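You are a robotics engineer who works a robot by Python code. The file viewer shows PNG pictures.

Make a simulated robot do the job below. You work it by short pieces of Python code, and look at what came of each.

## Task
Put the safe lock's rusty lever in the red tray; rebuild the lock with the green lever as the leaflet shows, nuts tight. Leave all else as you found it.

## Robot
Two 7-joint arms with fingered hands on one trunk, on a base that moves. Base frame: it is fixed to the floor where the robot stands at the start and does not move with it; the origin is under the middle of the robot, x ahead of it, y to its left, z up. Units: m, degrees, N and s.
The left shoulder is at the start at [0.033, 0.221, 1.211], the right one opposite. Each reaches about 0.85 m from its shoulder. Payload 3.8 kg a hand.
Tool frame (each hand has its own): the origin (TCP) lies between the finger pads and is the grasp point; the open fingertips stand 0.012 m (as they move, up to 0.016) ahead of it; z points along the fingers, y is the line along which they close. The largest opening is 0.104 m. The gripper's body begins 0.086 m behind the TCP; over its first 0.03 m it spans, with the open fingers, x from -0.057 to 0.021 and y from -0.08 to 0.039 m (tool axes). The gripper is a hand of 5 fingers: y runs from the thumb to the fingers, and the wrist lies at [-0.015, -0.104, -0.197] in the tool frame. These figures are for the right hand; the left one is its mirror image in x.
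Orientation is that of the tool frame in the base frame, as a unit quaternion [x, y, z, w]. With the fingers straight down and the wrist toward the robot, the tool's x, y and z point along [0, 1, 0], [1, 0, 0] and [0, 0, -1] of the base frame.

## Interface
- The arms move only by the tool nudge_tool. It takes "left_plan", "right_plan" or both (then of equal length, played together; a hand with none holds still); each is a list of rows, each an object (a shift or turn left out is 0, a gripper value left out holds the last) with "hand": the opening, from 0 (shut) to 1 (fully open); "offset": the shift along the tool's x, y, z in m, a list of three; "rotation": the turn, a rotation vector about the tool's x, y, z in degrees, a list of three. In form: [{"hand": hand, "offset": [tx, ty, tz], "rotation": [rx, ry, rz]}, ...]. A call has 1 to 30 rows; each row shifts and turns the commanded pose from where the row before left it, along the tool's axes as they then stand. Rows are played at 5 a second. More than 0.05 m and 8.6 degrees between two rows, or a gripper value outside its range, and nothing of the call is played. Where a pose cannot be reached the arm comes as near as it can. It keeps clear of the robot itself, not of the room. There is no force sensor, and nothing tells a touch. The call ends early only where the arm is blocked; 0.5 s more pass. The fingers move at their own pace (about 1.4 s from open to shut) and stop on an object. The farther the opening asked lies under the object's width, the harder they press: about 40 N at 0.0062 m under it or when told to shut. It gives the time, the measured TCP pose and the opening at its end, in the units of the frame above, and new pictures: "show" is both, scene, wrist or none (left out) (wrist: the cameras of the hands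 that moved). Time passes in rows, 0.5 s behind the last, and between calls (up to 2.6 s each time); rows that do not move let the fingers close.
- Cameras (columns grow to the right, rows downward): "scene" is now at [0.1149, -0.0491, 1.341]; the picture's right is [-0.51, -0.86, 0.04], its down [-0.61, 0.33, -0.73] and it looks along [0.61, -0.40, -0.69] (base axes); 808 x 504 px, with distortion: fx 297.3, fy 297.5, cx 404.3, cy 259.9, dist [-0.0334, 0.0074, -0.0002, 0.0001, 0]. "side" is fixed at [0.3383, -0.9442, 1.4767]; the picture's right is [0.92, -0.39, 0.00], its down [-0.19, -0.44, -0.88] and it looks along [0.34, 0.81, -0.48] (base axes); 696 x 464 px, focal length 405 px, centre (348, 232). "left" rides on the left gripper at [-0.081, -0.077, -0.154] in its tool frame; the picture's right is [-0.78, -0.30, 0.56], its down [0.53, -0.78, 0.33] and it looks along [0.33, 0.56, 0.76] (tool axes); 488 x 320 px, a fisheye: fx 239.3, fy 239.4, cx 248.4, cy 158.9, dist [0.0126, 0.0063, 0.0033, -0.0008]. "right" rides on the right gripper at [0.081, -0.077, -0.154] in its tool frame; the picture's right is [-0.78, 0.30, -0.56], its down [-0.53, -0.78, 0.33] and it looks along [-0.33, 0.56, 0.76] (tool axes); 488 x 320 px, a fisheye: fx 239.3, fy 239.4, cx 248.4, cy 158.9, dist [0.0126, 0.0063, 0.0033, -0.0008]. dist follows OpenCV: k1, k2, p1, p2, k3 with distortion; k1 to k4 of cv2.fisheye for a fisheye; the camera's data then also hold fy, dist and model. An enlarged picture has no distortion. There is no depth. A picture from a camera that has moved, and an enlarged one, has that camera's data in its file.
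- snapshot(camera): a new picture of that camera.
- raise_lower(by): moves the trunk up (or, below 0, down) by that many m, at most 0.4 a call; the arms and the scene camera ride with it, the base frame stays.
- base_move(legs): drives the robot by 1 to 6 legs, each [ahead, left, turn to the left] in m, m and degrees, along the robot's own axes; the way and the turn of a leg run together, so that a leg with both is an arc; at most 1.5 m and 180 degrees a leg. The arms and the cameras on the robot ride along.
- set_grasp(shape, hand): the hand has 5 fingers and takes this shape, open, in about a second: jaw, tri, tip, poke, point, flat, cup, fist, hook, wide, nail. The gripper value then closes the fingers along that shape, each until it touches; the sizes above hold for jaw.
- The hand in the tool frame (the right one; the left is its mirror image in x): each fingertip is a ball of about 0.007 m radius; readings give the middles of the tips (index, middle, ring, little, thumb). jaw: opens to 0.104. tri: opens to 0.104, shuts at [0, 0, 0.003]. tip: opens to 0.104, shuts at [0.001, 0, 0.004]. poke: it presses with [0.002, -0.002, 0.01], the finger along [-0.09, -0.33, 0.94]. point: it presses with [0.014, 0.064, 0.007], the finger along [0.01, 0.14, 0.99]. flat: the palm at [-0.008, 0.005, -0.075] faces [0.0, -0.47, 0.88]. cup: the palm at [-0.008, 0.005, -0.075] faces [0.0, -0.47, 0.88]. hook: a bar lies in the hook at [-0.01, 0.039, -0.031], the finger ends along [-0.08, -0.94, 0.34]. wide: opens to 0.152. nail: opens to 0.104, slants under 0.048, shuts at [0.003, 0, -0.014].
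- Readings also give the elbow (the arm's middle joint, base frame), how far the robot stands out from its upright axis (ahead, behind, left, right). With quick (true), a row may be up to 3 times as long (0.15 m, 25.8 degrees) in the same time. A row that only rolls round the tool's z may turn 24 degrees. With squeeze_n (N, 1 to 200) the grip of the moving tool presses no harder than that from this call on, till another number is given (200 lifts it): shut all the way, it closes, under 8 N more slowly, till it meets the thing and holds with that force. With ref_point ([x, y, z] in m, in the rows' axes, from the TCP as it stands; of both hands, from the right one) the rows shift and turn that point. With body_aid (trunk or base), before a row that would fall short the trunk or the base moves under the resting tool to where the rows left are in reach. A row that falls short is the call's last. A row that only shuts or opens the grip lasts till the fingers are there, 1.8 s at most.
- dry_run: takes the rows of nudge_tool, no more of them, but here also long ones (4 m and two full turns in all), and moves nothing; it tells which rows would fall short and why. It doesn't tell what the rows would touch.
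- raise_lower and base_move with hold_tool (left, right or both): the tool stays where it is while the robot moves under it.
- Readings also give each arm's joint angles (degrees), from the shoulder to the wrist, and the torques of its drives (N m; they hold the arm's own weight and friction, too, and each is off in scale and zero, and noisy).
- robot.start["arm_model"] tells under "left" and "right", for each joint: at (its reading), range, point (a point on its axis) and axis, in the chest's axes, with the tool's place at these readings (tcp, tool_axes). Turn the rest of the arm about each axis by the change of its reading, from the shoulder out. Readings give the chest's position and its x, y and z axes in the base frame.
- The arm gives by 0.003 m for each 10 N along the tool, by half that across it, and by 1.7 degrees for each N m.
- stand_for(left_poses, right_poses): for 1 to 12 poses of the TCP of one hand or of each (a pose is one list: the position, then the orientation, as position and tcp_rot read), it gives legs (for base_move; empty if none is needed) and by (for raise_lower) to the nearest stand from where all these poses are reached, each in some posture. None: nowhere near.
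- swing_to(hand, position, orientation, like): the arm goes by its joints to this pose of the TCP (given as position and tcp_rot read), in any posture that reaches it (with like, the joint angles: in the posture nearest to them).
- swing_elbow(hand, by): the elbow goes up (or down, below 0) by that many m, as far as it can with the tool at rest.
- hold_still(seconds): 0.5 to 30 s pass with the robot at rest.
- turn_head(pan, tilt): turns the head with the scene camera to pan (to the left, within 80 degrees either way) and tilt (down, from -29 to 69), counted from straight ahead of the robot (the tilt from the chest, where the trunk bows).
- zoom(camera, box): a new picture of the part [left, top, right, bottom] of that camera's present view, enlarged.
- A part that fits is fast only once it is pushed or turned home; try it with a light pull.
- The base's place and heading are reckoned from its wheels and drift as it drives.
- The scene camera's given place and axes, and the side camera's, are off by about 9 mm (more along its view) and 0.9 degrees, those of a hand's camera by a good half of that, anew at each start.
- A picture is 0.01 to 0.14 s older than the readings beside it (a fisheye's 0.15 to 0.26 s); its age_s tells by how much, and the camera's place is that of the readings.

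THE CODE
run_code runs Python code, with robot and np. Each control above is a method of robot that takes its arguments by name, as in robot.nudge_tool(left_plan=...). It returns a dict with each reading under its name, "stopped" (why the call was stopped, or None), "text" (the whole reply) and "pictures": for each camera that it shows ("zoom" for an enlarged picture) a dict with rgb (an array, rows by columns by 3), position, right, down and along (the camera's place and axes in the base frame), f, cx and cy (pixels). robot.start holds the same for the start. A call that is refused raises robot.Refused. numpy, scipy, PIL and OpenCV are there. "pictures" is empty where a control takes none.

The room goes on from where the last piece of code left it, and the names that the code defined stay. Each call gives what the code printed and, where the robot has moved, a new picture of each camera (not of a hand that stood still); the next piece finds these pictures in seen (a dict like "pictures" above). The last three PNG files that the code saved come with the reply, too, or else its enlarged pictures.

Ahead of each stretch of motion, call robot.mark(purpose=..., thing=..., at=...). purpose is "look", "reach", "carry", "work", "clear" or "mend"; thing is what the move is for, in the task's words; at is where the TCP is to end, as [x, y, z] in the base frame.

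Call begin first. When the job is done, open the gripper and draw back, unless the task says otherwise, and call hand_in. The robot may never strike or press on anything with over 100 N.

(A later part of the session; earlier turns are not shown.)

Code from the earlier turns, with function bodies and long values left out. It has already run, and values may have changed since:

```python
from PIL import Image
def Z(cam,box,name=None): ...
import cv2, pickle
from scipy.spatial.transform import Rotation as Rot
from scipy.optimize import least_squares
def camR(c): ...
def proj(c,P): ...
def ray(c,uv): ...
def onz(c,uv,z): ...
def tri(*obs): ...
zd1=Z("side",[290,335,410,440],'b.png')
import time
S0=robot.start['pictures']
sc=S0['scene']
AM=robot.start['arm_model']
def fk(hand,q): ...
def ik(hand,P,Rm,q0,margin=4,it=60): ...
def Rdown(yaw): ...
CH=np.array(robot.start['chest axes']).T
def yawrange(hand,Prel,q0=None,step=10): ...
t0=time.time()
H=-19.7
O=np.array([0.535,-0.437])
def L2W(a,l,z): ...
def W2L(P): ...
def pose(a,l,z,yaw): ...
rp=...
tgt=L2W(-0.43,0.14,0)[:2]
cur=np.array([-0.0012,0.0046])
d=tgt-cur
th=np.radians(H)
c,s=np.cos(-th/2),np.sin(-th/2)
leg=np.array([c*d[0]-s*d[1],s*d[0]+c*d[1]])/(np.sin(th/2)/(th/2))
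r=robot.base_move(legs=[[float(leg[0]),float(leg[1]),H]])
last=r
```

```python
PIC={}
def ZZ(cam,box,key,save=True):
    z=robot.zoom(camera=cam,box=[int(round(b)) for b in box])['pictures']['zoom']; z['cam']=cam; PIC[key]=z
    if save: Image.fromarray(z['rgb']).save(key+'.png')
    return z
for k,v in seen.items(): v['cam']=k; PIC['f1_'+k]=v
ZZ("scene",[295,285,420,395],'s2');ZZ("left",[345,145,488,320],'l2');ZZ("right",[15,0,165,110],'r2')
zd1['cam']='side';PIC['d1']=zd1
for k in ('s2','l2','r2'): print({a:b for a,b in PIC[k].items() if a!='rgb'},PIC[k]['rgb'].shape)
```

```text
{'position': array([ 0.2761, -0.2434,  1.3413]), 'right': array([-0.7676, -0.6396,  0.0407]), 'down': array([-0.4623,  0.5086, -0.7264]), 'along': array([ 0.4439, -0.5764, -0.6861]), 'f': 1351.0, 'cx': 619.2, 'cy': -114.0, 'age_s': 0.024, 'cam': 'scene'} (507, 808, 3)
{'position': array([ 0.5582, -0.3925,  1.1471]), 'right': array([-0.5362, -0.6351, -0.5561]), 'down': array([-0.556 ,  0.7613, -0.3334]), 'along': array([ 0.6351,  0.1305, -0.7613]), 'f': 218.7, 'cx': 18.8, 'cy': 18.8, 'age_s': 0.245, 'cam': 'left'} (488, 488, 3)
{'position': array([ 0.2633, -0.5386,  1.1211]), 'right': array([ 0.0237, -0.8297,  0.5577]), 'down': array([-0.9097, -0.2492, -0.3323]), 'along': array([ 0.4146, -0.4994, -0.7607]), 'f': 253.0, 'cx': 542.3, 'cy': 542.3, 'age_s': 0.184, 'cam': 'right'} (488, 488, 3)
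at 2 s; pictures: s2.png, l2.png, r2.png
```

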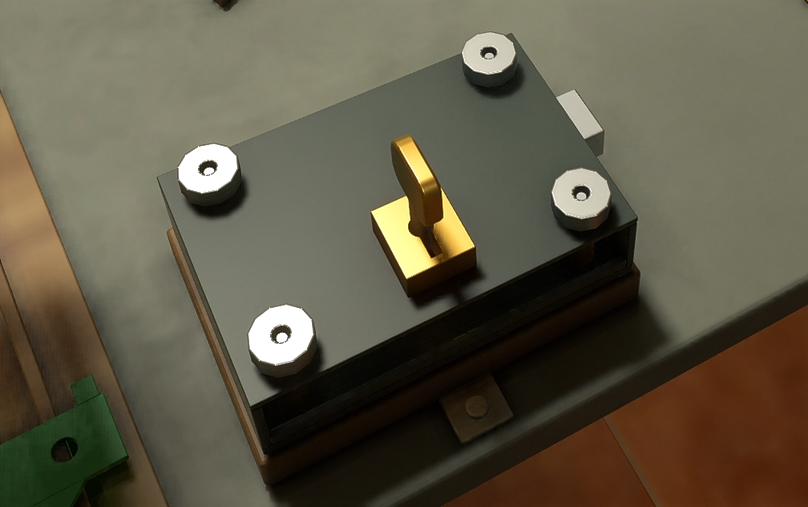

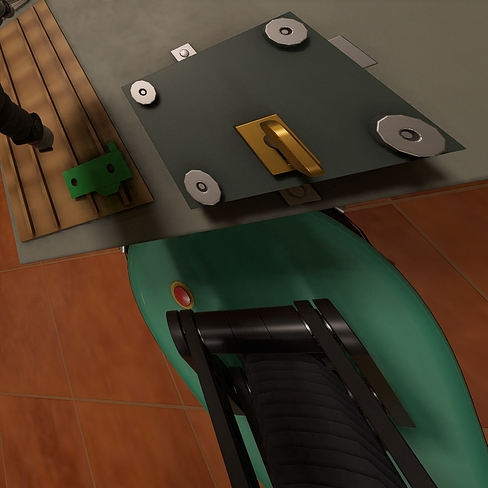

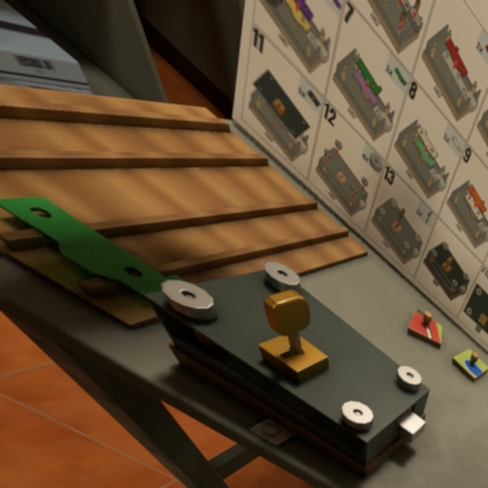

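```python
from PIL import ImageDraw
CAL={k:np.zeros(6) for k in ('scene','side','left','right')}
def C(p,cal=None):
    x=(cal or CAL)[p['cam']]; R=camR(p); q=dict(p)
    q['position']=np.array(p['position'])+R.T@x[:3]
    R2=Rot.from_rotvec(x[3:]).as_matrix().T@R
    q['right'],q['down'],q['along']=R2
    return q
VIEW={}
def snap(cam):
    p=robot.snapshot(camera=cam)['pictures'][cam]; p['cam']=cam; VIEW[cam]=p; return p
def look(cam,P,half,key=None):
    v=VIEW[cam]; c=C(v); P=np.array(P,float)
    uv=proj(c,P)[0]; d=np.linalg.norm(P-c['position']); hp=max(half/d*v['f'],10)
    Hh,Ww=v['rgb'].shape[:2]
    b=[max(0,uv[0]-hp),max(0,uv[1]-hp),min(Ww,uv[0]+hp),min(Hh,uv[1]+hp)]
    z=robot.zoom(camera=cam,box=[int(round(x)) for x in b])['pictures']['zoom']; z['cam']=cam
    if key: PIC[key]=z
    return z
def L2Wv(A):
    A=np.atleast_2d(np.array(A,float)); h=np.radians(H)
    return np.stack([O[0]+A[:,0]*np.cos(h)-A[:,1]*np.sin(h),O[1]+A[:,0]*np.sin(h)+A[:,1]*np.cos(h),A[:,2]],1)
def ortho(p,a,l,z,half,n=400):
    # top view, up = +a, right = -l
    g=((np.arange(n)+0.5)/n*2-1)*half
    ll,aa=np.meshgrid(l-g,a-g)
    uv=proj(C(p),L2Wv(np.stack([aa.ravel(),ll.ravel(),np.full(n*n,z)],1))).astype(np.float32)-0.0
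    return cv2.remap(p['rgb'],uv[:,0].reshape(n,n),uv[:,1].reshape(n,n),cv2.INTER_CUBIC)
def grid(img,a,l,half,step=0.01,gain=1.0):
    n=img.shape[0]; im=Image.fromarray(np.clip(255*(img/255.)**(1/gain),0,255).astype(np.uint8)); d=ImageDraw.Draw(im,'RGBA')
    for k in range(int(np.ceil((a-half)/step)),int((a+half)//step)+1):
        y=(a+half-k*step)/(2*half)*n-0.5; d.line([0,y,n,y],fill=(0,255,255,70)); d.text((2,y),f"{k*step*1000:.0f}",fill=(255,255,0))
    for k in range(int(np.ceil((l-half)/step)),int((l+half)//step)+1):
        x=(l+half-k*step)/(2*half)*n-0.5; d.line([x,0,x,n],fill=(0,255,255,70)); d.text((x+2,2),f"{k*step*1000:.0f}",fill=(255,255,0))
    return np.array(im)
def mont(ims,cols,name):
    h=max(i.shape[0] for i in ims);w=max(i.shape[1] for i in ims); rows=(len(ims)+cols-1)//cols
    M=np.zeros((rows*h,cols*w,3),np.uint8)
    for k,i in enumerate(ims): M[k//cols*h:k//cols*h+i.shape[0],k%cols*w:k%cols*w+i.shape[1]]=i
    Image.fromarray(M).save(name)
NUT={'FL':(-0.042,0.063),'BL':(0.042,0.063),'BR':(0.042,-0.063),'FR':(-0.042,-0.063)}
for c in CAL: snap(c)
ims=[]
for c in ('scene','side','left','right'):
    for n,(a,l) in NUT.items():
        try:
            z=look(c,L2W(a,l,0.881),0.04,f'{c}1_{n}'); ims.append(grid(ortho(z,a,l,0.881,0.03,300),a,l,0.03))
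        except Exception as e: print(c,n,e); ims.append(np.zeros((300,300,3),np.uint8))
mont(ims,4,'a.png')
```

```text
at 2 s; pictures: a.png
```

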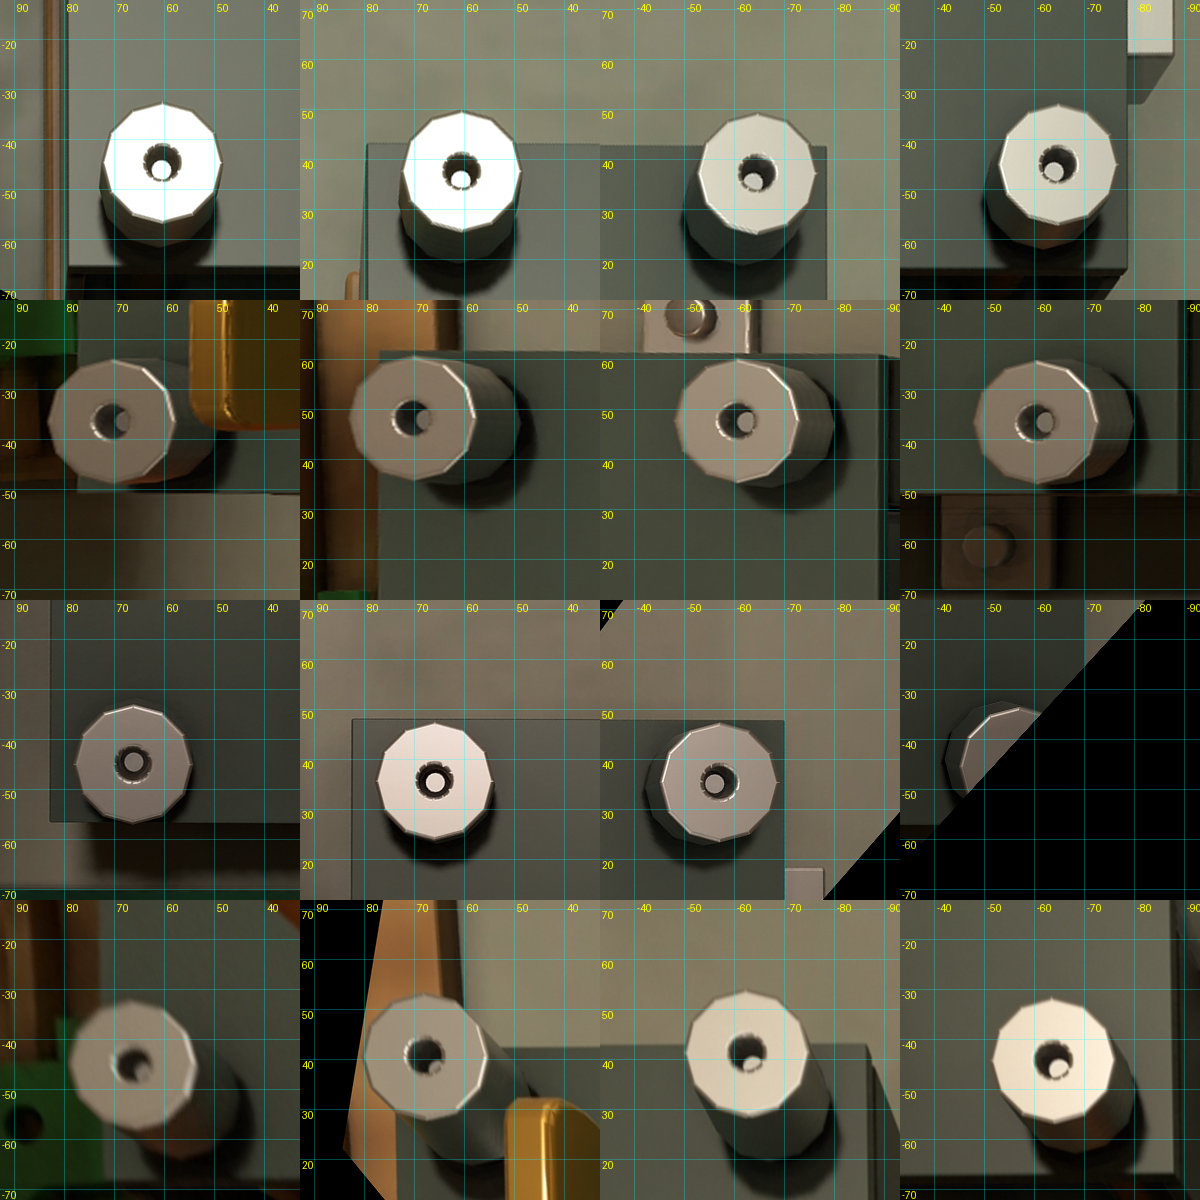

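```python
OBS=[]  # (pic key, point name, uv)
def o2w(px,a,l,z,half,n): 
    return L2W(a+half-(px[1]+0.5)/n*2*half, l+half-(px[0]+0.5)/n*2*half, z)
def fitcirc(p,P0,rad,win=0.0012,iters=3,ang=None,ngon=None):
    c=C(p); P=np.array(P0,float); g=cv2.GaussianBlur(p['rgb'].astype(np.float32),(0,0),0.7)
    th=np.radians(np.arange(0,360,4.) if ang is None else ang)
    for it in range(iters):
        rs=rad+np.linspace(-win,win,49)
        Q=P[None,None,:]+rs[None,:,None]*np.stack([np.cos(th),np.sin(th),0*th],1)[:,None,:]
        uv=proj(c,Q.reshape(-1,3)).astype(np.float32).reshape(len(th),len(rs),2)
        I=cv2.remap(g,uv[...,0],uv[...,1],cv2.INTER_LINEAR)
        G=np.linalg.norm(I[:,2:]-I[:,:-2],axis=2); k=G.argmax(1); r=rs[1:-1][k]
        f=least_squares(lambda x:(x[0]*np.cos(th)+x[1]*np.sin(th)+x[2]-r)*1000,[0,0,rad],loss='soft_l1',f_scale=0.15)
        P[:2]+=f.x[:2]
    return P,f.x[2],np.median(np.abs(f.fun))
man={'scene':{'FL':(162.5,162.5),'BL':(162,171),'BR':(157,173.5),'FR':(158,164.5)},'side':{'FL':(111.5,121.5),'BL':(112.5,118),'BR':(137,121),'FR':(136,122)},
'left':{'FL':(133.5,164.5),'BL':(134.5,181),'BR':(119.5,182)},'right':{'FL':(133,165),'BL':(125.5,156.5),'BR':(147,153.5),'FR':(153,160.5)}}
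for c,d in man.items():
    for n,px in d.items():
        p=PIC[f'{c}1_{n}']; P0=o2w(px,*NUT[n],0.881,0.03,300); P,rr,e=fitcirc(p,P0,0.0118)
        print(c,n,W2L(P0)*1000,(P-P0)*1000,rr,e); OBS.append((f'{c}1_{n}','n'+n,proj(C(p),(P+P0)/2)[0]))
MT={'right':(np.array([0.081,-0.077,-0.154]),np.array([[-0.7765,0.2954,-0.5566],[-0.5344,-0.7767,0.3333],[-0.3339,0.5563,0.7610]])),
    'left':(np.array([-0.081,-0.077,-0.154]),np.array([[-0.7765,-0.2954,0.5566],[0.5344,-0.7767,0.3333],[0.3339,0.5563,0.7610]]))}
def toolpose(hand,p=None):
    p=p or VIEW[hand]; t,M=MT[hand]; u,s,vt=np.linalg.svd(M); M=u@vt
    R=camR(p).T@M; return np.array(p['position'])-R@t,R
for h in ('left','right'):
    print(h,toolpose(h)[0],last[h+'_position'],Rot.from_matrix(toolpose(h)[1]).as_quat(),'start',toolpose(h,S0[h])[0])
def overlay(p,balls,scale=1,col=(255,0,0)):
    im=Image.fromarray(p['rgb']); 
    if scale!=1: im=im.resize((int(im.width*scale),int(im.height*scale)),Image.BICUBIC)
    d=ImageDraw.Draw(im); c=C(p)
    for P,rad in balls:
        v=np.array(P)-c['position']; v/=np.linalg.norm(v); e1=np.cross(v,[0,0,1.]);e1/=np.linalg.norm(e1);e2=np.cross(v,e1)
        t=np.linspace(0,2*np.pi,40); uv=(proj(c,P+rad*(np.outer(np.cos(t),e1)+np.outer(np.sin(t),e2)))+0.5)*scale-0.5
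        d.line([tuple(x) for x in uv],fill=col)
    return np.array(im)
def tips(h,r):
    P,R=toolpose(h); return P+np.array(r[h+'_fingertips'])@R.T
ims=[]
for cam,h in (('left','left'),('right','right'),('side','left'),('scene','left'),('scene','right')):
    T=tips(h,last)
    for i in (0,4):
        z=look(cam,T[i],0.03,f'tip1_{cam}_{h}_{i}'); im=overlay(z,[(t,0.007) for t in T]); 
        uv=proj(C(z),T[i])[0]; s=z['f']*0.03/np.linalg.norm(T[i]-z['position'])
        M=np.array([[150/s,0,150-uv[0]*150/s],[0,150/s,150-uv[1]*150/s]]); ims.append(cv2.warpAffine(im,M,(300,300)))
mont(ims,4,'a.png')
```

```text
scene FL [-44.6  60.4 881. ] [0.1053 0.1002 0.    ] 0.011400454521404021 0.11136871583563179
scene BL [ 37.7  60.5 881. ] [0.0719 0.1575 0.    ] 0.011422894815264971 0.11854635915740236
scene BR [ 37.2 -64.5 881. ] [0.1187 0.0989 0.    ] 0.011450271948357243 0.10870009263793355
scene FR [-45.  -64.7 881. ] [0.0889 0.1549 0.    ] 0.01144629736917442 0.10743763774915052
side FL [-36.4  70.6 881. ] [0.0908 0.029  0.    ] 0.012366615613467788 0.10969382329380564
side BL [ 48.3  70.4 881. ] [0.0398 0.0281 0.    ] 0.012319563818564498 0.1278463394667811
side BR [ 47.7 -60.5 881. ] [ 0.0262 -0.0123  0.    ] 0.012028278325848457 0.131798763325636
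side FR [-36.5 -60.3 881. ] [-0.0077  0.0338  0.    ] 0.012090685416591777 0.12462672810065623
left FL [-45.   66.2 881. ] [0.2141 0.0808 0.    ] 0.01133294364333215 0.12507666401443807
left BL [ 35.7  66.  881. ] [0.2038 0.0481 0.    ] 0.01112538194271874 0.10811327708683
left BR [ 35.5 -57.  881. ] [0.0629 0.2373 0.    ] 0.011364232407458109 0.17640558538811746
right FL [-45.1  66.3 881. ] [0.0166 0.0393 0.    ] 0.01248062699869282 0.17069096232185438
right BL [ 40.6  67.8 881. ] [-0.023  -0.0687  0.    ] 0.012062598653099525 0.17280832485830777
right BR [ 41.2 -62.5 881. ] [0.1053 0.0262 0.    ] 0.011964637833923144 0.163087628887457
right FR [-44.2 -63.7 881. ] [ 0.1264 -0.0193  0.    ] 0.011867594766712878 0.12485672271525787
left [ 0.6576 -0.3416  0.993 ] [0.6593, -0.3417, 0.9949] [ 0.8158  0.5783 -0.0003  0.    ] start [ 0.5076 -0.0161  0.9934]
right [ 0.3092 -0.6406  0.9672] [0.3103, -0.6403, 0.9685] [ 0.8153  0.5791 -0.0007  0.0003] start [ 0.2776 -0.4124  0.967 ]
at 2 s; pictures: a.png
```

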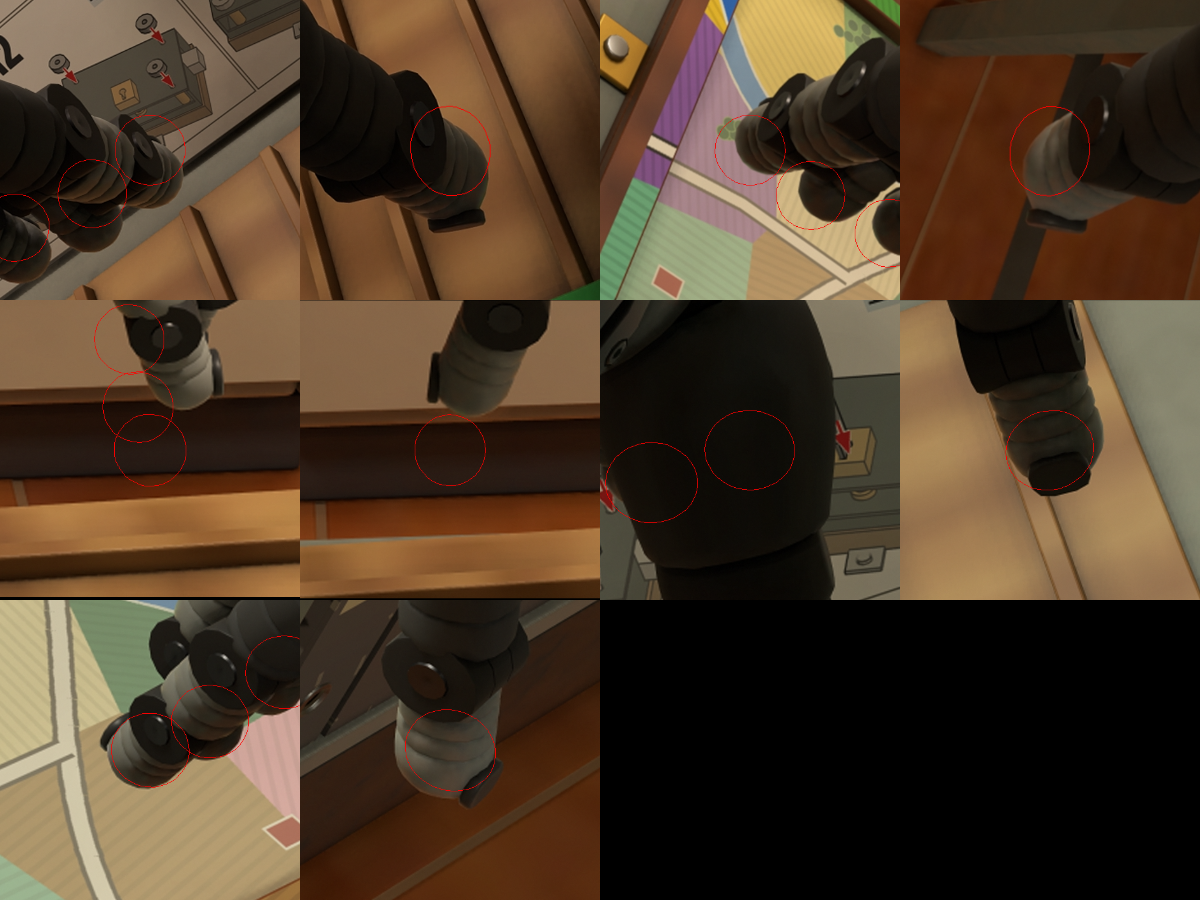

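```python
KOBS=[] # (pic key, known point, uv, sigma m)
def tileobs(cam,h,i,px,sig):
    key=f'tip1_{cam}_{h}_{i}'; z=PIC[key]; T=tips(h,last)[i]
    uv=proj(z,T)[0]; s=z['f']*0.03/np.linalg.norm(T-z['position'])
    KOBS.append((key,T,uv+(np.array(px)-150)*s/150,sig))
tileobs('left','left',0,(148,173),0.001);tileobs('left','left',4,(148,178),0.0015)
tileobs('right','right',0,(171,141),0.001);tileobs('right','right',4,(166,160),0.003)
tileobs('side','left',0,(181,76),0.001);tileobs('side','left',4,(170,82),0.001)
tileobs('scene','left',4,(147,152),0.0015);tileobs('scene','right',0,(149,152),0.001);tileobs('scene','right',4,(146,157),0.0015)
PRI={'scene':(0.006,0.55),'side':(0.012,0.9),'left':(0.0035,0.35),'right':(0.0035,0.35)}
PTS={}
def BA(verbose=True,sig=0.0002):
    cams=list(CAL); names=sorted({o[1] for o in OBS})
    for n in names:
        if n not in PTS:
            ob=[(C(PIC[k]),uv) for k,m,uv in OBS if m==n]; PTS[n]=tri(*ob)[0]
    x0=np.concatenate([CAL[c] for c in cams]+[PTS[n] for n in names])
    def res(x,split=False):
        cal={c:x[6*i:6*i+6] for i,c in enumerate(cams)}; P={n:x[24+3*i:27+3*i] for i,n in enumerate(names)}
        cc={}; r=[]
        def e(k,X,uv):
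            if k not in cc: cc[k]=C(PIC[k],cal)
            c=cc[k]; d=(X-c['position']); zc=d@c['along']
            return (proj(c,X)[0]-uv)/c['f']*zc*zc/np.linalg.norm(d)
        r1=[e(k,P[n],uv) for k,n,uv in OBS]; r2=[e(k,X,uv) for k,X,uv,s in KOBS]
        if split: return r1,r2
        r=[a/sig for a in r1]+[a/o[3] for a,o in zip(r2,KOBS)]
        for c in cams: r.append(cal[c][:3]/PRI[c][0]); r.append(cal[c][3:]/np.radians(PRI[c][1]))
        # level surfaces
        for grp in LEVEL:
            zs=np.array([P[n][2] for n in grp if n in P])
            if len(zs)>1: r.append((zs-zs.mean())/0.0001)
        return np.concatenate(r)
    f=least_squares(res,x0,x_scale=0.001,loss='soft_l1',f_scale=2.0)
    cov=np.linalg.pinv(f.jac.T@f.jac); sd=np.sqrt(np.diag(cov))
    for i,c in enumerate(cams):
        CAL[c]=f.x[6*i:6*i+6].copy()
        if verbose: print(c,np.round(CAL[c][:3]*1000,1),np.round(np.degrees(CAL[c][3:]),2),'sd',np.round(sd[6*i:6*i+3]*1000,1),np.round(np.degrees(sd[6*i+3:6*i+6]),2))
    for i,n in enumerate(names):
        PTS[n]=f.x[24+3*i:27+3*i].copy()
        if verbose: print(n,np.round(W2L(PTS[n])*1000,1),'sd',np.round(sd[24+3*i:27+3*i]*1000,1))
    r1,r2=res(f.x,True)
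    print('rms mm',np.sqrt(np.mean(np.square(r1)))*1000,'worst',[(OBS[i][0],OBS[i][1],np.round(r1[i]*1000,2)) for i in np.argsort([-np.linalg.norm(a) for a in r1])[:4]])
    if verbose: print('known',[(o[0],np.round(a*1000,1)) for o,a in zip(KOBS,r2)])
LEVEL=[['nFL','nFR','nBL','nBR']]
BA()
```

```text
scene [-1.7 -0.1 -2.8] [-0.05  0.1  -0.32] sd [3.  2.6 1.4] [0.27 0.29 0.15]
side [-1.   1.5  7.4] [-0.91 -0.3  -0.09] sd [3.7 4.1 2.4] [0.27 0.24 0.23]
left [ 0.6 -4.9 -0. ] [ 0.26  0.05 -0.66] sd [1.2 1.5 1.4] [0.29 0.29 0.23]
right [-4.1 -1.  10.4] [-0.53  0.16  0.07] sd [1.1 1.1 1.8] [0.21 0.23 0.16]
nBL [ 42.5  61.4 872.2] sd [0.8 0.8 1.4]
nBR [ 42.9 -66.6 872.2] sd [0.9 0.7 1.4]
nFL [-41.3  61.1 872.3] sd [0.7 0.8 1.4]
nFR [-40.9 -66.9 872.2] sd [0.6 0.7 1.4]
rms mm 0.061689356827597894 worst [('scene1_BR', 'nBR', array([ 0.1 , -0.08])), ('left1_BL', 'nBL', array([ 0.  , -0.13])), ('scene1_FL', 'nFL', array([-0.08,  0.09])), ('side1_BR', 'nBR', array([ 0.05, -0.11]))]
known [('tip1_left_left_0', array([-0.3,  1.2])), ('tip1_left_left_4', array([-1.1,  1. ])), ('tip1_right_right_0', array([-0. ,  0.2])), ('tip1_right_right_4', array([-0.1,  2.7])), ('tip1_side_left_0', array([0.1, 0.9])), ('tip1_side_left_4', array([ 1.2, -0.3])), ('tip1_scene_left_4', array([ 2.1, -1.9])), ('tip1_scene_right_0', array([-0.2,  0.2])), ('tip1_scene_right_4', array([-0.6, -0.7]))]
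at 2 s; pictures: none, as the robot has not moved
```

```python
def plane(p,origin,ex,ey,half,n=400):
    # rectified view on any plane; lock-frame origin and axes (ex right, ey up)
    g=((np.arange(n)+0.5)/n*2-1)*half; X,Y=np.meshgrid(g,-g)
    A=np.array(origin)[None]+X.ravel()[:,None]*np.array(ex)[None]+Y.ravel()[:,None]*np.array(ey)[None]
    uv=proj(C(p),L2Wv(A)).astype(np.float32)
    return cv2.remap(p['rgb'],uv[:,0].reshape(n,n),uv[:,1].reshape(n,n),cv2.INTER_CUBIC)
def gridxy(img,x0,y0,half,step=0.01,gain=1.0):
    n=img.shape[0]; im=Image.fromarray(np.clip(255*(img/255.)**(1/gain),0,255).astype(np.uint8)); d=ImageDraw.Draw(im,'RGBA')
    for k in range(int(np.ceil((y0-half)/step)),int((y0+half)//step)+1):
        y=(y0+half-k*step)/(2*half)*n-0.5; d.line([0,y,n,y],fill=(0,255,255,70)); d.text((2,y),f"{k*step*1000:.0f}",fill=(255,255,0))
    for k in range(int(np.ceil((x0-half)/step)),int((x0+half)//step)+1):
        x=(k*step-x0+half)/(2*half)*n-0.5; d.line([x,0,x,n],fill=(0,255,255,70)); d.text((x+2,2),f"{k*step*1000:.0f}",fill=(255,255,0))
    return np.array(im)
ims=[]
for c in ('scene','side','left'):
    z=look(c,L2W(-0.02,-0.003,0.89),0.06,f'key1_{c}'); ims.append(grid(ortho(z,-0.02,0,0.874,0.04,400),-0.02,0,0.04,gain=1.3))
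for c in ('side','right'):
    z=look(c,L2W(-0.02,-0.003,0.90),0.06,f'key1_{c}'); ims.append(gridxy(plane(z,(-0.02,-0.0065,0.90),(1,0,0),(0,0,1),0.04),-0.02,0.90,0.04,gain=1.3))
ims.append(gridxy(plane(PIC['key1_scene'],(-0.02,0.0015,0.90),(1,0,0),(0,0,1),0.04),-0.02,0.90,0.04,gain=1.3))
mont(ims,3,'a.png')
def pp(k,uv): return (C(PIC[k]),uv)
for n,o in dict(cFL=[('s2',(250,405)),('l2',(190,208)),('d1',(186,36))],cBL=[('s2',(157,177)),('l2',(121,87)),('d1',(428,29))],cFR=[('s2',(637,216)),('l2',(466,149)),('d1',(177,349))],cBR=[('s2',(511,34)),('l2',(290,11)),('d1',(468,337))],
   tabF=[('s2',(462,443)),('d1',(131,250))],escFL=[('s2',(406,281)),('l2',(274,175)),('d1',(209,127))],escFR=[('s2',(476,247)),('d1',(208,180))],escBL=[('s2',(371,211)),('l2',(235,127)),('d1',(291,124))],escBR=[('l2',(276,114)),('d1',(292,178))]).items():
    P,e=tri(*[pp(*a) for a in o]); print(n,W2L(P)*1000,e*1000)
```

```text
cFL [-55.6481  79.7284 860.572 ] [0.2701 0.5793 0.4778]
cBL [ 57.4402  80.0539 859.4283] [0.2191 0.2041 0.0977]
cFR [-55.7124 -85.6246 860.7996] [0.2776 0.4414 0.2688]
cBR [ 57.7012 -85.5141 859.5705] [0.5816 0.6259 0.1429]
tabF [-81.5211   8.7693 802.2861] [0.0945 0.0945]
escFL [-44.2623  11.9602 874.0766] [0.2912 0.1831 0.3693]
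escFR [-44.2752 -17.5096 875.052 ] [0.402 0.402]
escBL [ -9.171   12.0102 874.0198] [0.4725 0.5686 0.5707]
escBR [ -9.3077 -17.1371 874.1402] [0.3285 0.3285]
at 2 s; pictures: a.png
```

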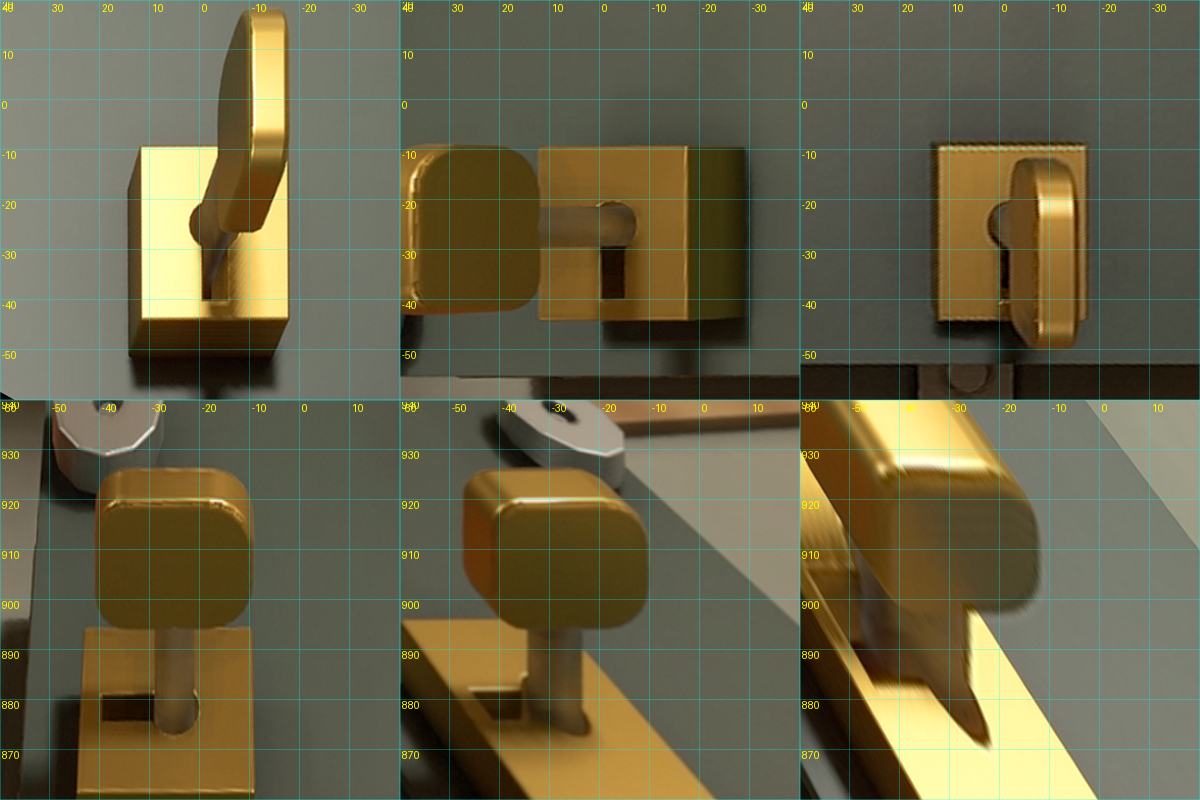

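```python
def reframe():
    global O,H
    P={k:PTS['n'+k] for k in NUT}; O=np.mean([p[:2] for p in P.values()],0)
    dl=(P['FL']+P['BL']-P['FR']-P['BR'])[:2]; da=(P['BL']+P['BR']-P['FL']-P['FR'])[:2]
    v=np.array([dl[1],-dl[0]])*1.5+da; H=np.degrees(np.arctan2(v[1],v[0])); print('O',O,'H',H,{k:np.round(W2L(p)*1000,1) for k,p in P.items()})
reframe()
CMD={h:list(toolpose(h)) for h in ('left','right')}; GRIP={'left':1.0,'right':1.0}
def Rl(yaw,pitch=0,roll=0):
    # tool down, yaw about the vertical from the lock's heading; pitch>0 tips the fingers toward tool +y
    return Rdown(H+yaw)@Rot.from_euler('xy',[-pitch,roll],degrees=True).as_matrix()
def yawof(R): 
    y=R[:,1]; return (np.degrees(np.arctan2(y[1],y[0]))-H+180)%360-180
def seg(P0,R0,g0,P1,R1,g1,v=0.035,w=8.0,n=None,ease=True):
    rv=Rot.from_matrix(R1@R0.T).as_rotvec(); D=np.linalg.norm(P1-P0); A=np.degrees(np.linalg.norm(rv))
    k=1.25 if ease else 1.0
    n=n or max(1,int(np.ceil(max(D/v,A/w)*k-1e-6)))
    s=np.arange(1,n+1)/n
    if ease and n>2:
        u=0.2; s=np.where(s<u,s*s/(2*u),np.where(s>1-u,(1-u)-(1-s)**2/(2*u),s-u/2))/(1-u)
    return [(P0+(P1-P0)*t,Rot.from_rotvec(rv*t).as_matrix()@R0,g0+(g1-g0)*t) for t in s]
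def rows(hand,path,start=None):
    P,R=start or CMD[hand]; out=[]
    for P1,R1,g in path:
        out.append({'hand':float(np.clip(g,0,1)),'offset':[float(x) for x in R.T@(P1-P)],'rotation':[float(x) for x in np.degrees(Rot.from_matrix(R.T@R1).as_rotvec())]}); P,R=P1,R1
    return out
def chain(hand,wps,start=None):
    # wps: dicts with p (lock frame), R or yaw, g, and seg options
    P,R=start or CMD[hand]; g=GRIP[hand]; out=[]
    for w in wps:
        w=dict(w); P1=L2W(*w.pop('p')) if 'p' in w else P
        if 'd' in w: P1=L2W(*(W2L(P1)+np.array(w.pop('d'))))
        R1=Rl(w.pop('yaw')) if 'yaw' in w else w.pop('R',R); g1=w.pop('g',g)
        out+=seg(P,R,g,P1,R1,g1,**w); P,R,g=P1,R1,g1
    return out
def dry(**paths):
    r=robot.dry_run(**{h+'_plan':rows(h,p) for h,p in paths.items()}); print(r['text']); return r
LOG=[]
def report(r,hands):
    for h in hands:
        p=snap(h); P,R=toolpose(h)
        print(h,'t',r['time'],'at',np.round(W2L(P)*1000,1),'yaw %.1f'%yawof(R),'err mm',np.round((W2L(P)-W2L(CMD[h][0]))*1000,1),'deg',np.round(np.degrees(Rot.from_matrix(R@CMD[h][1].T).as_rotvec()),2),'w',r[h+'_gripper_width'],'q',r[h+'_joint angles'])
    if r['stopped']: print('STOPPED',r['stopped'])
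def play(quiet=False,**kw):
    global last
    paths={h:kw.pop(h) for h in ('left','right') if h in kw}
    n=max(len(p) for p in paths.values())
    for h in paths: paths[h]=paths[h]+[paths[h][-1]]*(n-len(paths[h]))
    for i in range(0,n,30):
        r=robot.nudge_tool(**{h+'_plan':rows(h,p[i:i+30]) for h,p in paths.items()},**kw); last=r; LOG.append(r['text'])
        for h,p in paths.items():
            P,R,g=p[i:i+30][-1]; CMD[h]=[P,R]; GRIP[h]=g
        if r['stopped']: print(r['text']); break
    if not quiet or r['stopped']: report(r,list(paths))
    if r['stopped']: raise RuntimeError('stopped: '+str(r['stopped']))
    return r
def mark(purpose,thing,p): robot.mark(purpose=purpose,thing=thing,at=[float(x) for x in L2W(*p)])
print(W2L(CMD['left'][0]),yawof(CMD['left'][1]),W2L(CMD['right'][0]))
pa=chain('left',[dict(p=(-0.028,0,0.96),yaw=-90,g=0.4),dict(p=(-0.028,0,0.91)),dict(p=(-0.028,0,1.0)),dict(p=(-0.03,0.33,1.02),v=0.1)])
print(len(pa)); dry(left=pa)
```

```text
O [ 0.5348 -0.4399] H -19.52131829965407 {'FL': array([-41.9,  64. , 872.3]), 'BL': array([ 41.9,  64. , 872.2]), 'BR': array([ 41.9, -64. , 872.2]), 'FR': array([-41.9, -64. , 872.2])}
[0.0829 0.1336 0.993 ] 0.17990865795084687 [-0.1456 -0.2646  0.9672]
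26
every row is in reach
left fingertips at the last pose, as now bent (base frame): [[0.593, -0.173, 1.018], [0.609, -0.179, 1.017], [0.625, -0.186, 1.021], [0.64, -0.188, 1.04], [0.638, -0.065, 1.019]]
at 2 s; pictures: scene, side
```

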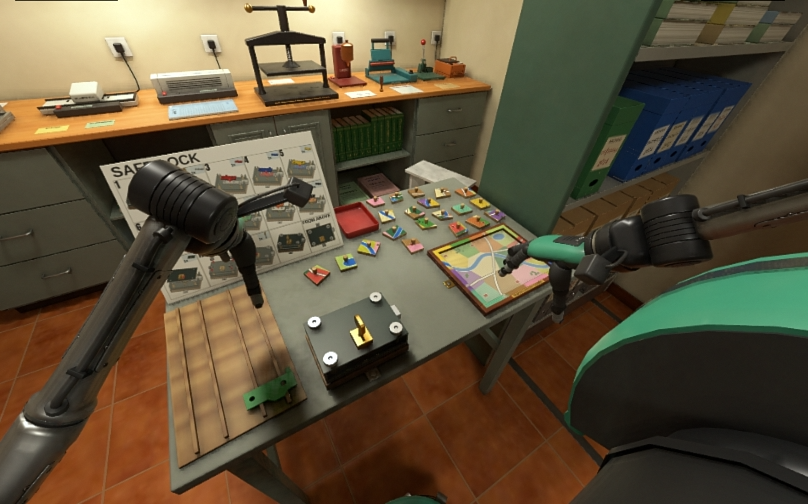

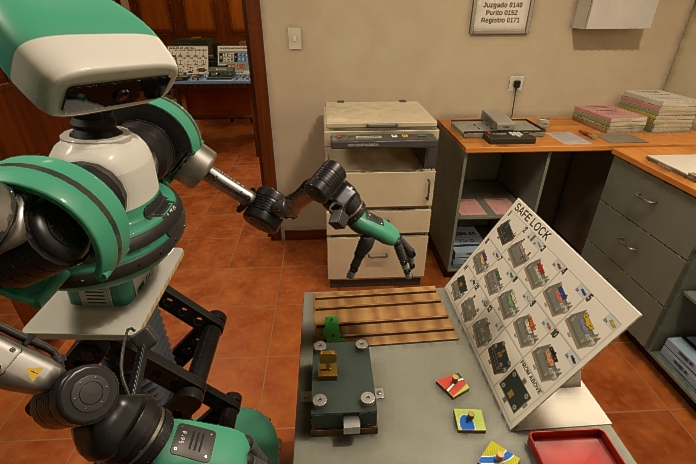

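```python
mark("reach","key of the safe lock",(-0.027,0,0.91))
r=robot.set_grasp(shape="tri",hand="left"); print(r['left_fingertips'],r['left_gripper_width'])
r=play(left=chain('left',[dict(p=(-0.027,0,0.955),yaw=-90,g=0.35)]))
print(r['left_fingertips'],r['left_position'],r['chest position'])
for c in ('scene','side'): snap(c)
ims=[]
for n in NUT:
    a,l,zz=W2L(PTS['n'+n])
    try:
        z=look('left',PTS['n'+n],0.025,f'left2_{n}'); ims.append(grid(ortho(z,a,l,zz,0.02,300),a,l,0.02))
    except Exception as e: print(n,e)
mont(ims,4,'a.png')
```

```text
[[-0.0077, 0.0582, 0.0023], [0.0098, 0.0589, 0.0041], [0.0247, -0.0072, -0.0519], [0.0373, -0.0096, -0.0554], [0.0001, -0.0584, 0.0016]] 0.1021
left t 6.8 at [-26.5  -1.4 957.2] yaw -89.7 err mm [ 0.5 -1.4  2.2] deg [0.24 0.02 0.33] w 0.0337 q [55.7, 6.6, -57.3, 93.9, 63.3, -79.5, -21.4]
[[-0.0089, 0.0226, 0.003], [0.0083, 0.0237, 0.003], [0.0256, -0.0066, -0.0556], [0.0359, -0.0084, -0.0623], [0.0, -0.0203, 0.0029]] [0.511, -0.4322, 0.9553] [0.1784, -0.1594, 1.213]
at 7 s; pictures: scene, left, side, a.png
```

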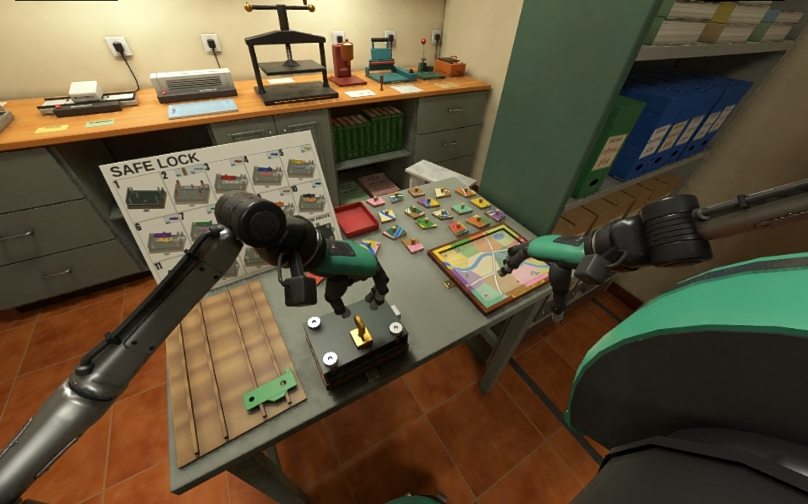

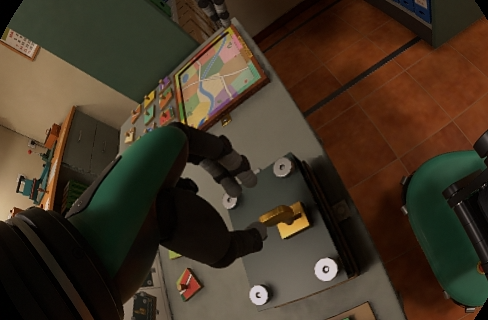

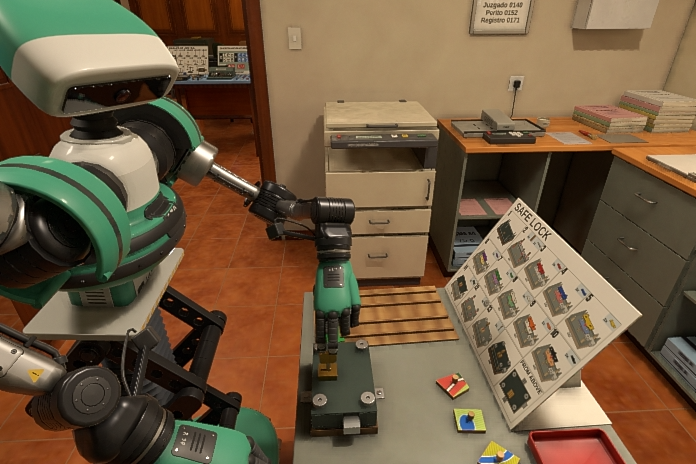

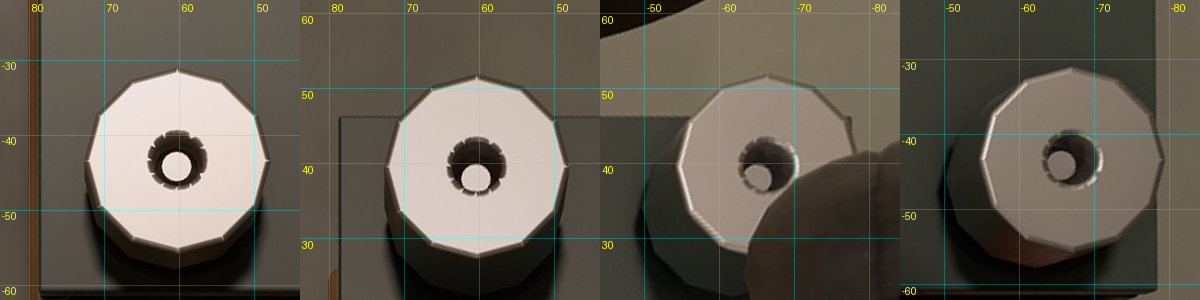

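```python
def addnut(key,n,px=None,half=0.02,N=300,ang=None,P0=None):
    p=PIC[key]; a,l,zz=W2L(PTS['n'+n])
    P0=P0 if P0 is not None else (o2w(px,a,l,zz,half,N) if px else PTS['n'+n])
    P,rr,e=fitcirc(p,P0,0.0117,ang=ang); print(key,n,np.round(W2L(P)*1000,1),np.round((P-P0)*1000,2),round(rr*1000,2),round(e,2))
    OBS.append((key,'n'+n,proj(C(p),P)[0]))
addnut('left2_FL','FL',(177.5,160));addnut('left2_BL','BL',(176.5,166));addnut('left2_FR','FR',(172,159))
a,l,zz=W2L(PTS['nBR']); OBS.append(('left2_BR','nBR',proj(C(PIC['left2_BR']),o2w((168,165),a,l,zz,0.02,300))[0]))
BA()
for k in ('left2_FL','left2_FR'): print(toolpose('left',PIC[k])[0],PIC[k]['age_s'])
print(toolpose('left',seen['left'])[0], toolpose('left',snap('left'))[0], seen['scene']['position'])
ims=[]
T=tips('left',last)
for cam in ('left','side','scene'):
    z=look(cam,T[[0,1,4]].mean(0),0.045,f'tip2_{cam}'); im=overlay(z,[(t,0.007) for t in T[[0,1,4]]]); ims.append(im)
    print(cam,proj(C(z),T[[0,1,4]]))
for i,im in enumerate(ims): Image.fromarray(im).save('abc'[i]+'.png')
```

```text
left2_FL FL [-43.3  60.4 872.3] [0.07 0.07 0.  ] 11.51 0.1
left2_BL BL [ 39.7  60.4 872.2] [0.   0.04 0.  ] 11.42 0.09
left2_FR FR [-43.1 -66.8 872.2] [0.14 0.2  0.  ] 11.75 0.16
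scene [ 0.1  1.2 -2.2] [ 0.05  0.02 -0.43] sd [2.8 2.4 1. ] [0.24 0.27 0.14]
side [ 1.1 -0.5  8.6] [-1.03 -0.57  0.06] sd [3.6 3.9 2.3] [0.25 0.22 0.23]
left [ 2.4 -5.3 -3.3] [ 0.01 -0.29 -0.55] sd [0.8 1.1 0.8] [0.23 0.14 0.16]
right [-3.8 -0.6  9.3] [-0.5   0.16 -0.03] sd [1.1 1.1 1.6] [0.2  0.21 0.14]
nBL [ 39.5  63.2 873.8] sd [0.4 0.3 1.1]
nBR [ 39.8 -64.3 873.8] sd [0.6 0.5 1.1]
nFL [-44.1  62.9 873.9] sd [0.2 0.3 1.1]
nFR [-43.7 -64.4 873.9] sd [0.4 0.6 1.1]
rms mm 0.08419206438399704 worst [('side1_FL', 'nFL', array([-0.03,  0.2 ])), ('side1_BR', 'nBR', array([-0.01, -0.2 ])), ('left1_BL', 'nBL', array([ 0.15, -0.11])), ('scene1_BR', 'nBR', array([ 0.14, -0.1 ]))]
known [('tip1_left_left_0', array([-0.7,  0.8])), ('tip1_left_left_4', array([-2.2, -1.1])), ('tip1_right_right_0', array([-0.3, -0.1])), ('tip1_right_right_4', array([-0.3,  1.9])), ('tip1_side_left_0', array([2.2, 1. ])), ('tip1_side_left_4', array([ 3.2, -0. ])), ('tip1_scene_left_4', array([ 0.8, -2.7])), ('tip1_scene_right_0', array([-0.9,  0.1])), ('tip1_scene_right_4', array([-1.2, -0.5]))]
[ 0.5094 -0.4323  0.9572] 0.231
[ 0.5094 -0.4323  0.9572] 0.231
[ 0.5094 -0.4323  0.9572] [ 0.5094 -0.4323  0.9572] [ 0.2771 -0.2451  1.3411]
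left [[259.4499 149.7207]
 [192.7121 186.6805]
 [288.9665 373.7058]]
side [[301.1423 288.9447]
 [395.8214 289.1897]
 [346.8592 119.73  ]]
scene [[497.3849 259.3196]
 [459.8656 189.1551]
 [246.0975 318.5684]]
at 7 s; pictures: a.png, b.png, c.png
```

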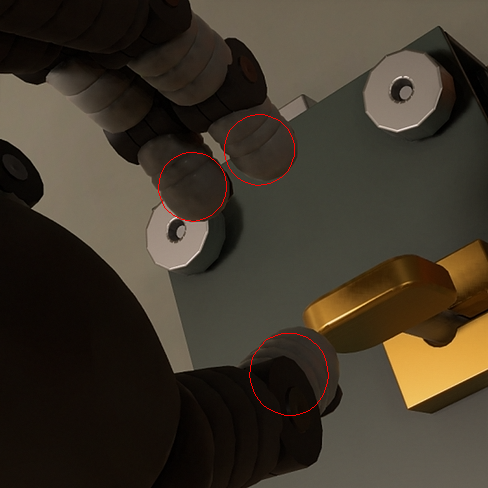

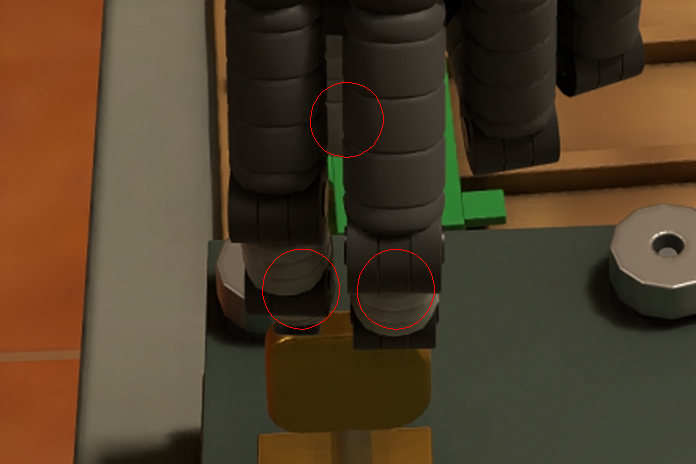

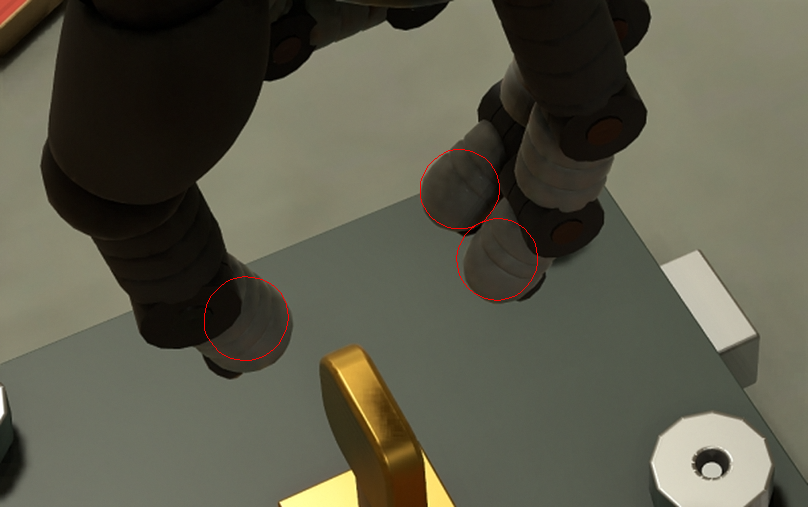

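```python
reframe()
r=play(left=chain('left',[dict(p=(-0.0265,0.001,0.910),v=0.015),dict(g=0.0,n=1)]),squeeze_n=20)
print(r['left_fingertips'])
for c in ('scene','side'): snap(c)
T=tips('left',last)
for i,cam in enumerate(('left','side','scene')):
    z=look(cam,T[[0,1,4]].mean(0)-[0,0,0.01],0.05,f'keyheld0_{cam}'); Image.fromarray(overlay(z,[(t,0.007) for t in T[[0,1,4]]])).save('abc'[i]+'.png')
```

```text
O [ 0.5326 -0.4398] H -19.365442172772035 {'FL': array([-41.8,  63.7, 873.9]), 'BL': array([ 41.8,  63.7, 873.8]), 'BR': array([ 41.8, -63.7, 873.8]), 'FR': array([-41.8, -63.7, 873.9])}
left t 10.1 at [-25.8   0.6 911.9] yaw -89.9 err mm [ 0.7 -0.4  1.9] deg [0.21 0.07 0.23] w 0.0013 q [51.8, 7.8, -59.5, 92.5, 61.1, -75.1, -24.2]
[[-0.0075, 0.0067, 0.0043], [0.0077, 0.0074, 0.0039], [0.0233, -0.0068, -0.061], [0.0358, -0.0071, -0.0673], [0.0002, -0.0099, 0.0027]]
at 10 s; pictures: scene, left, side, a.png, b.png, c.png
```

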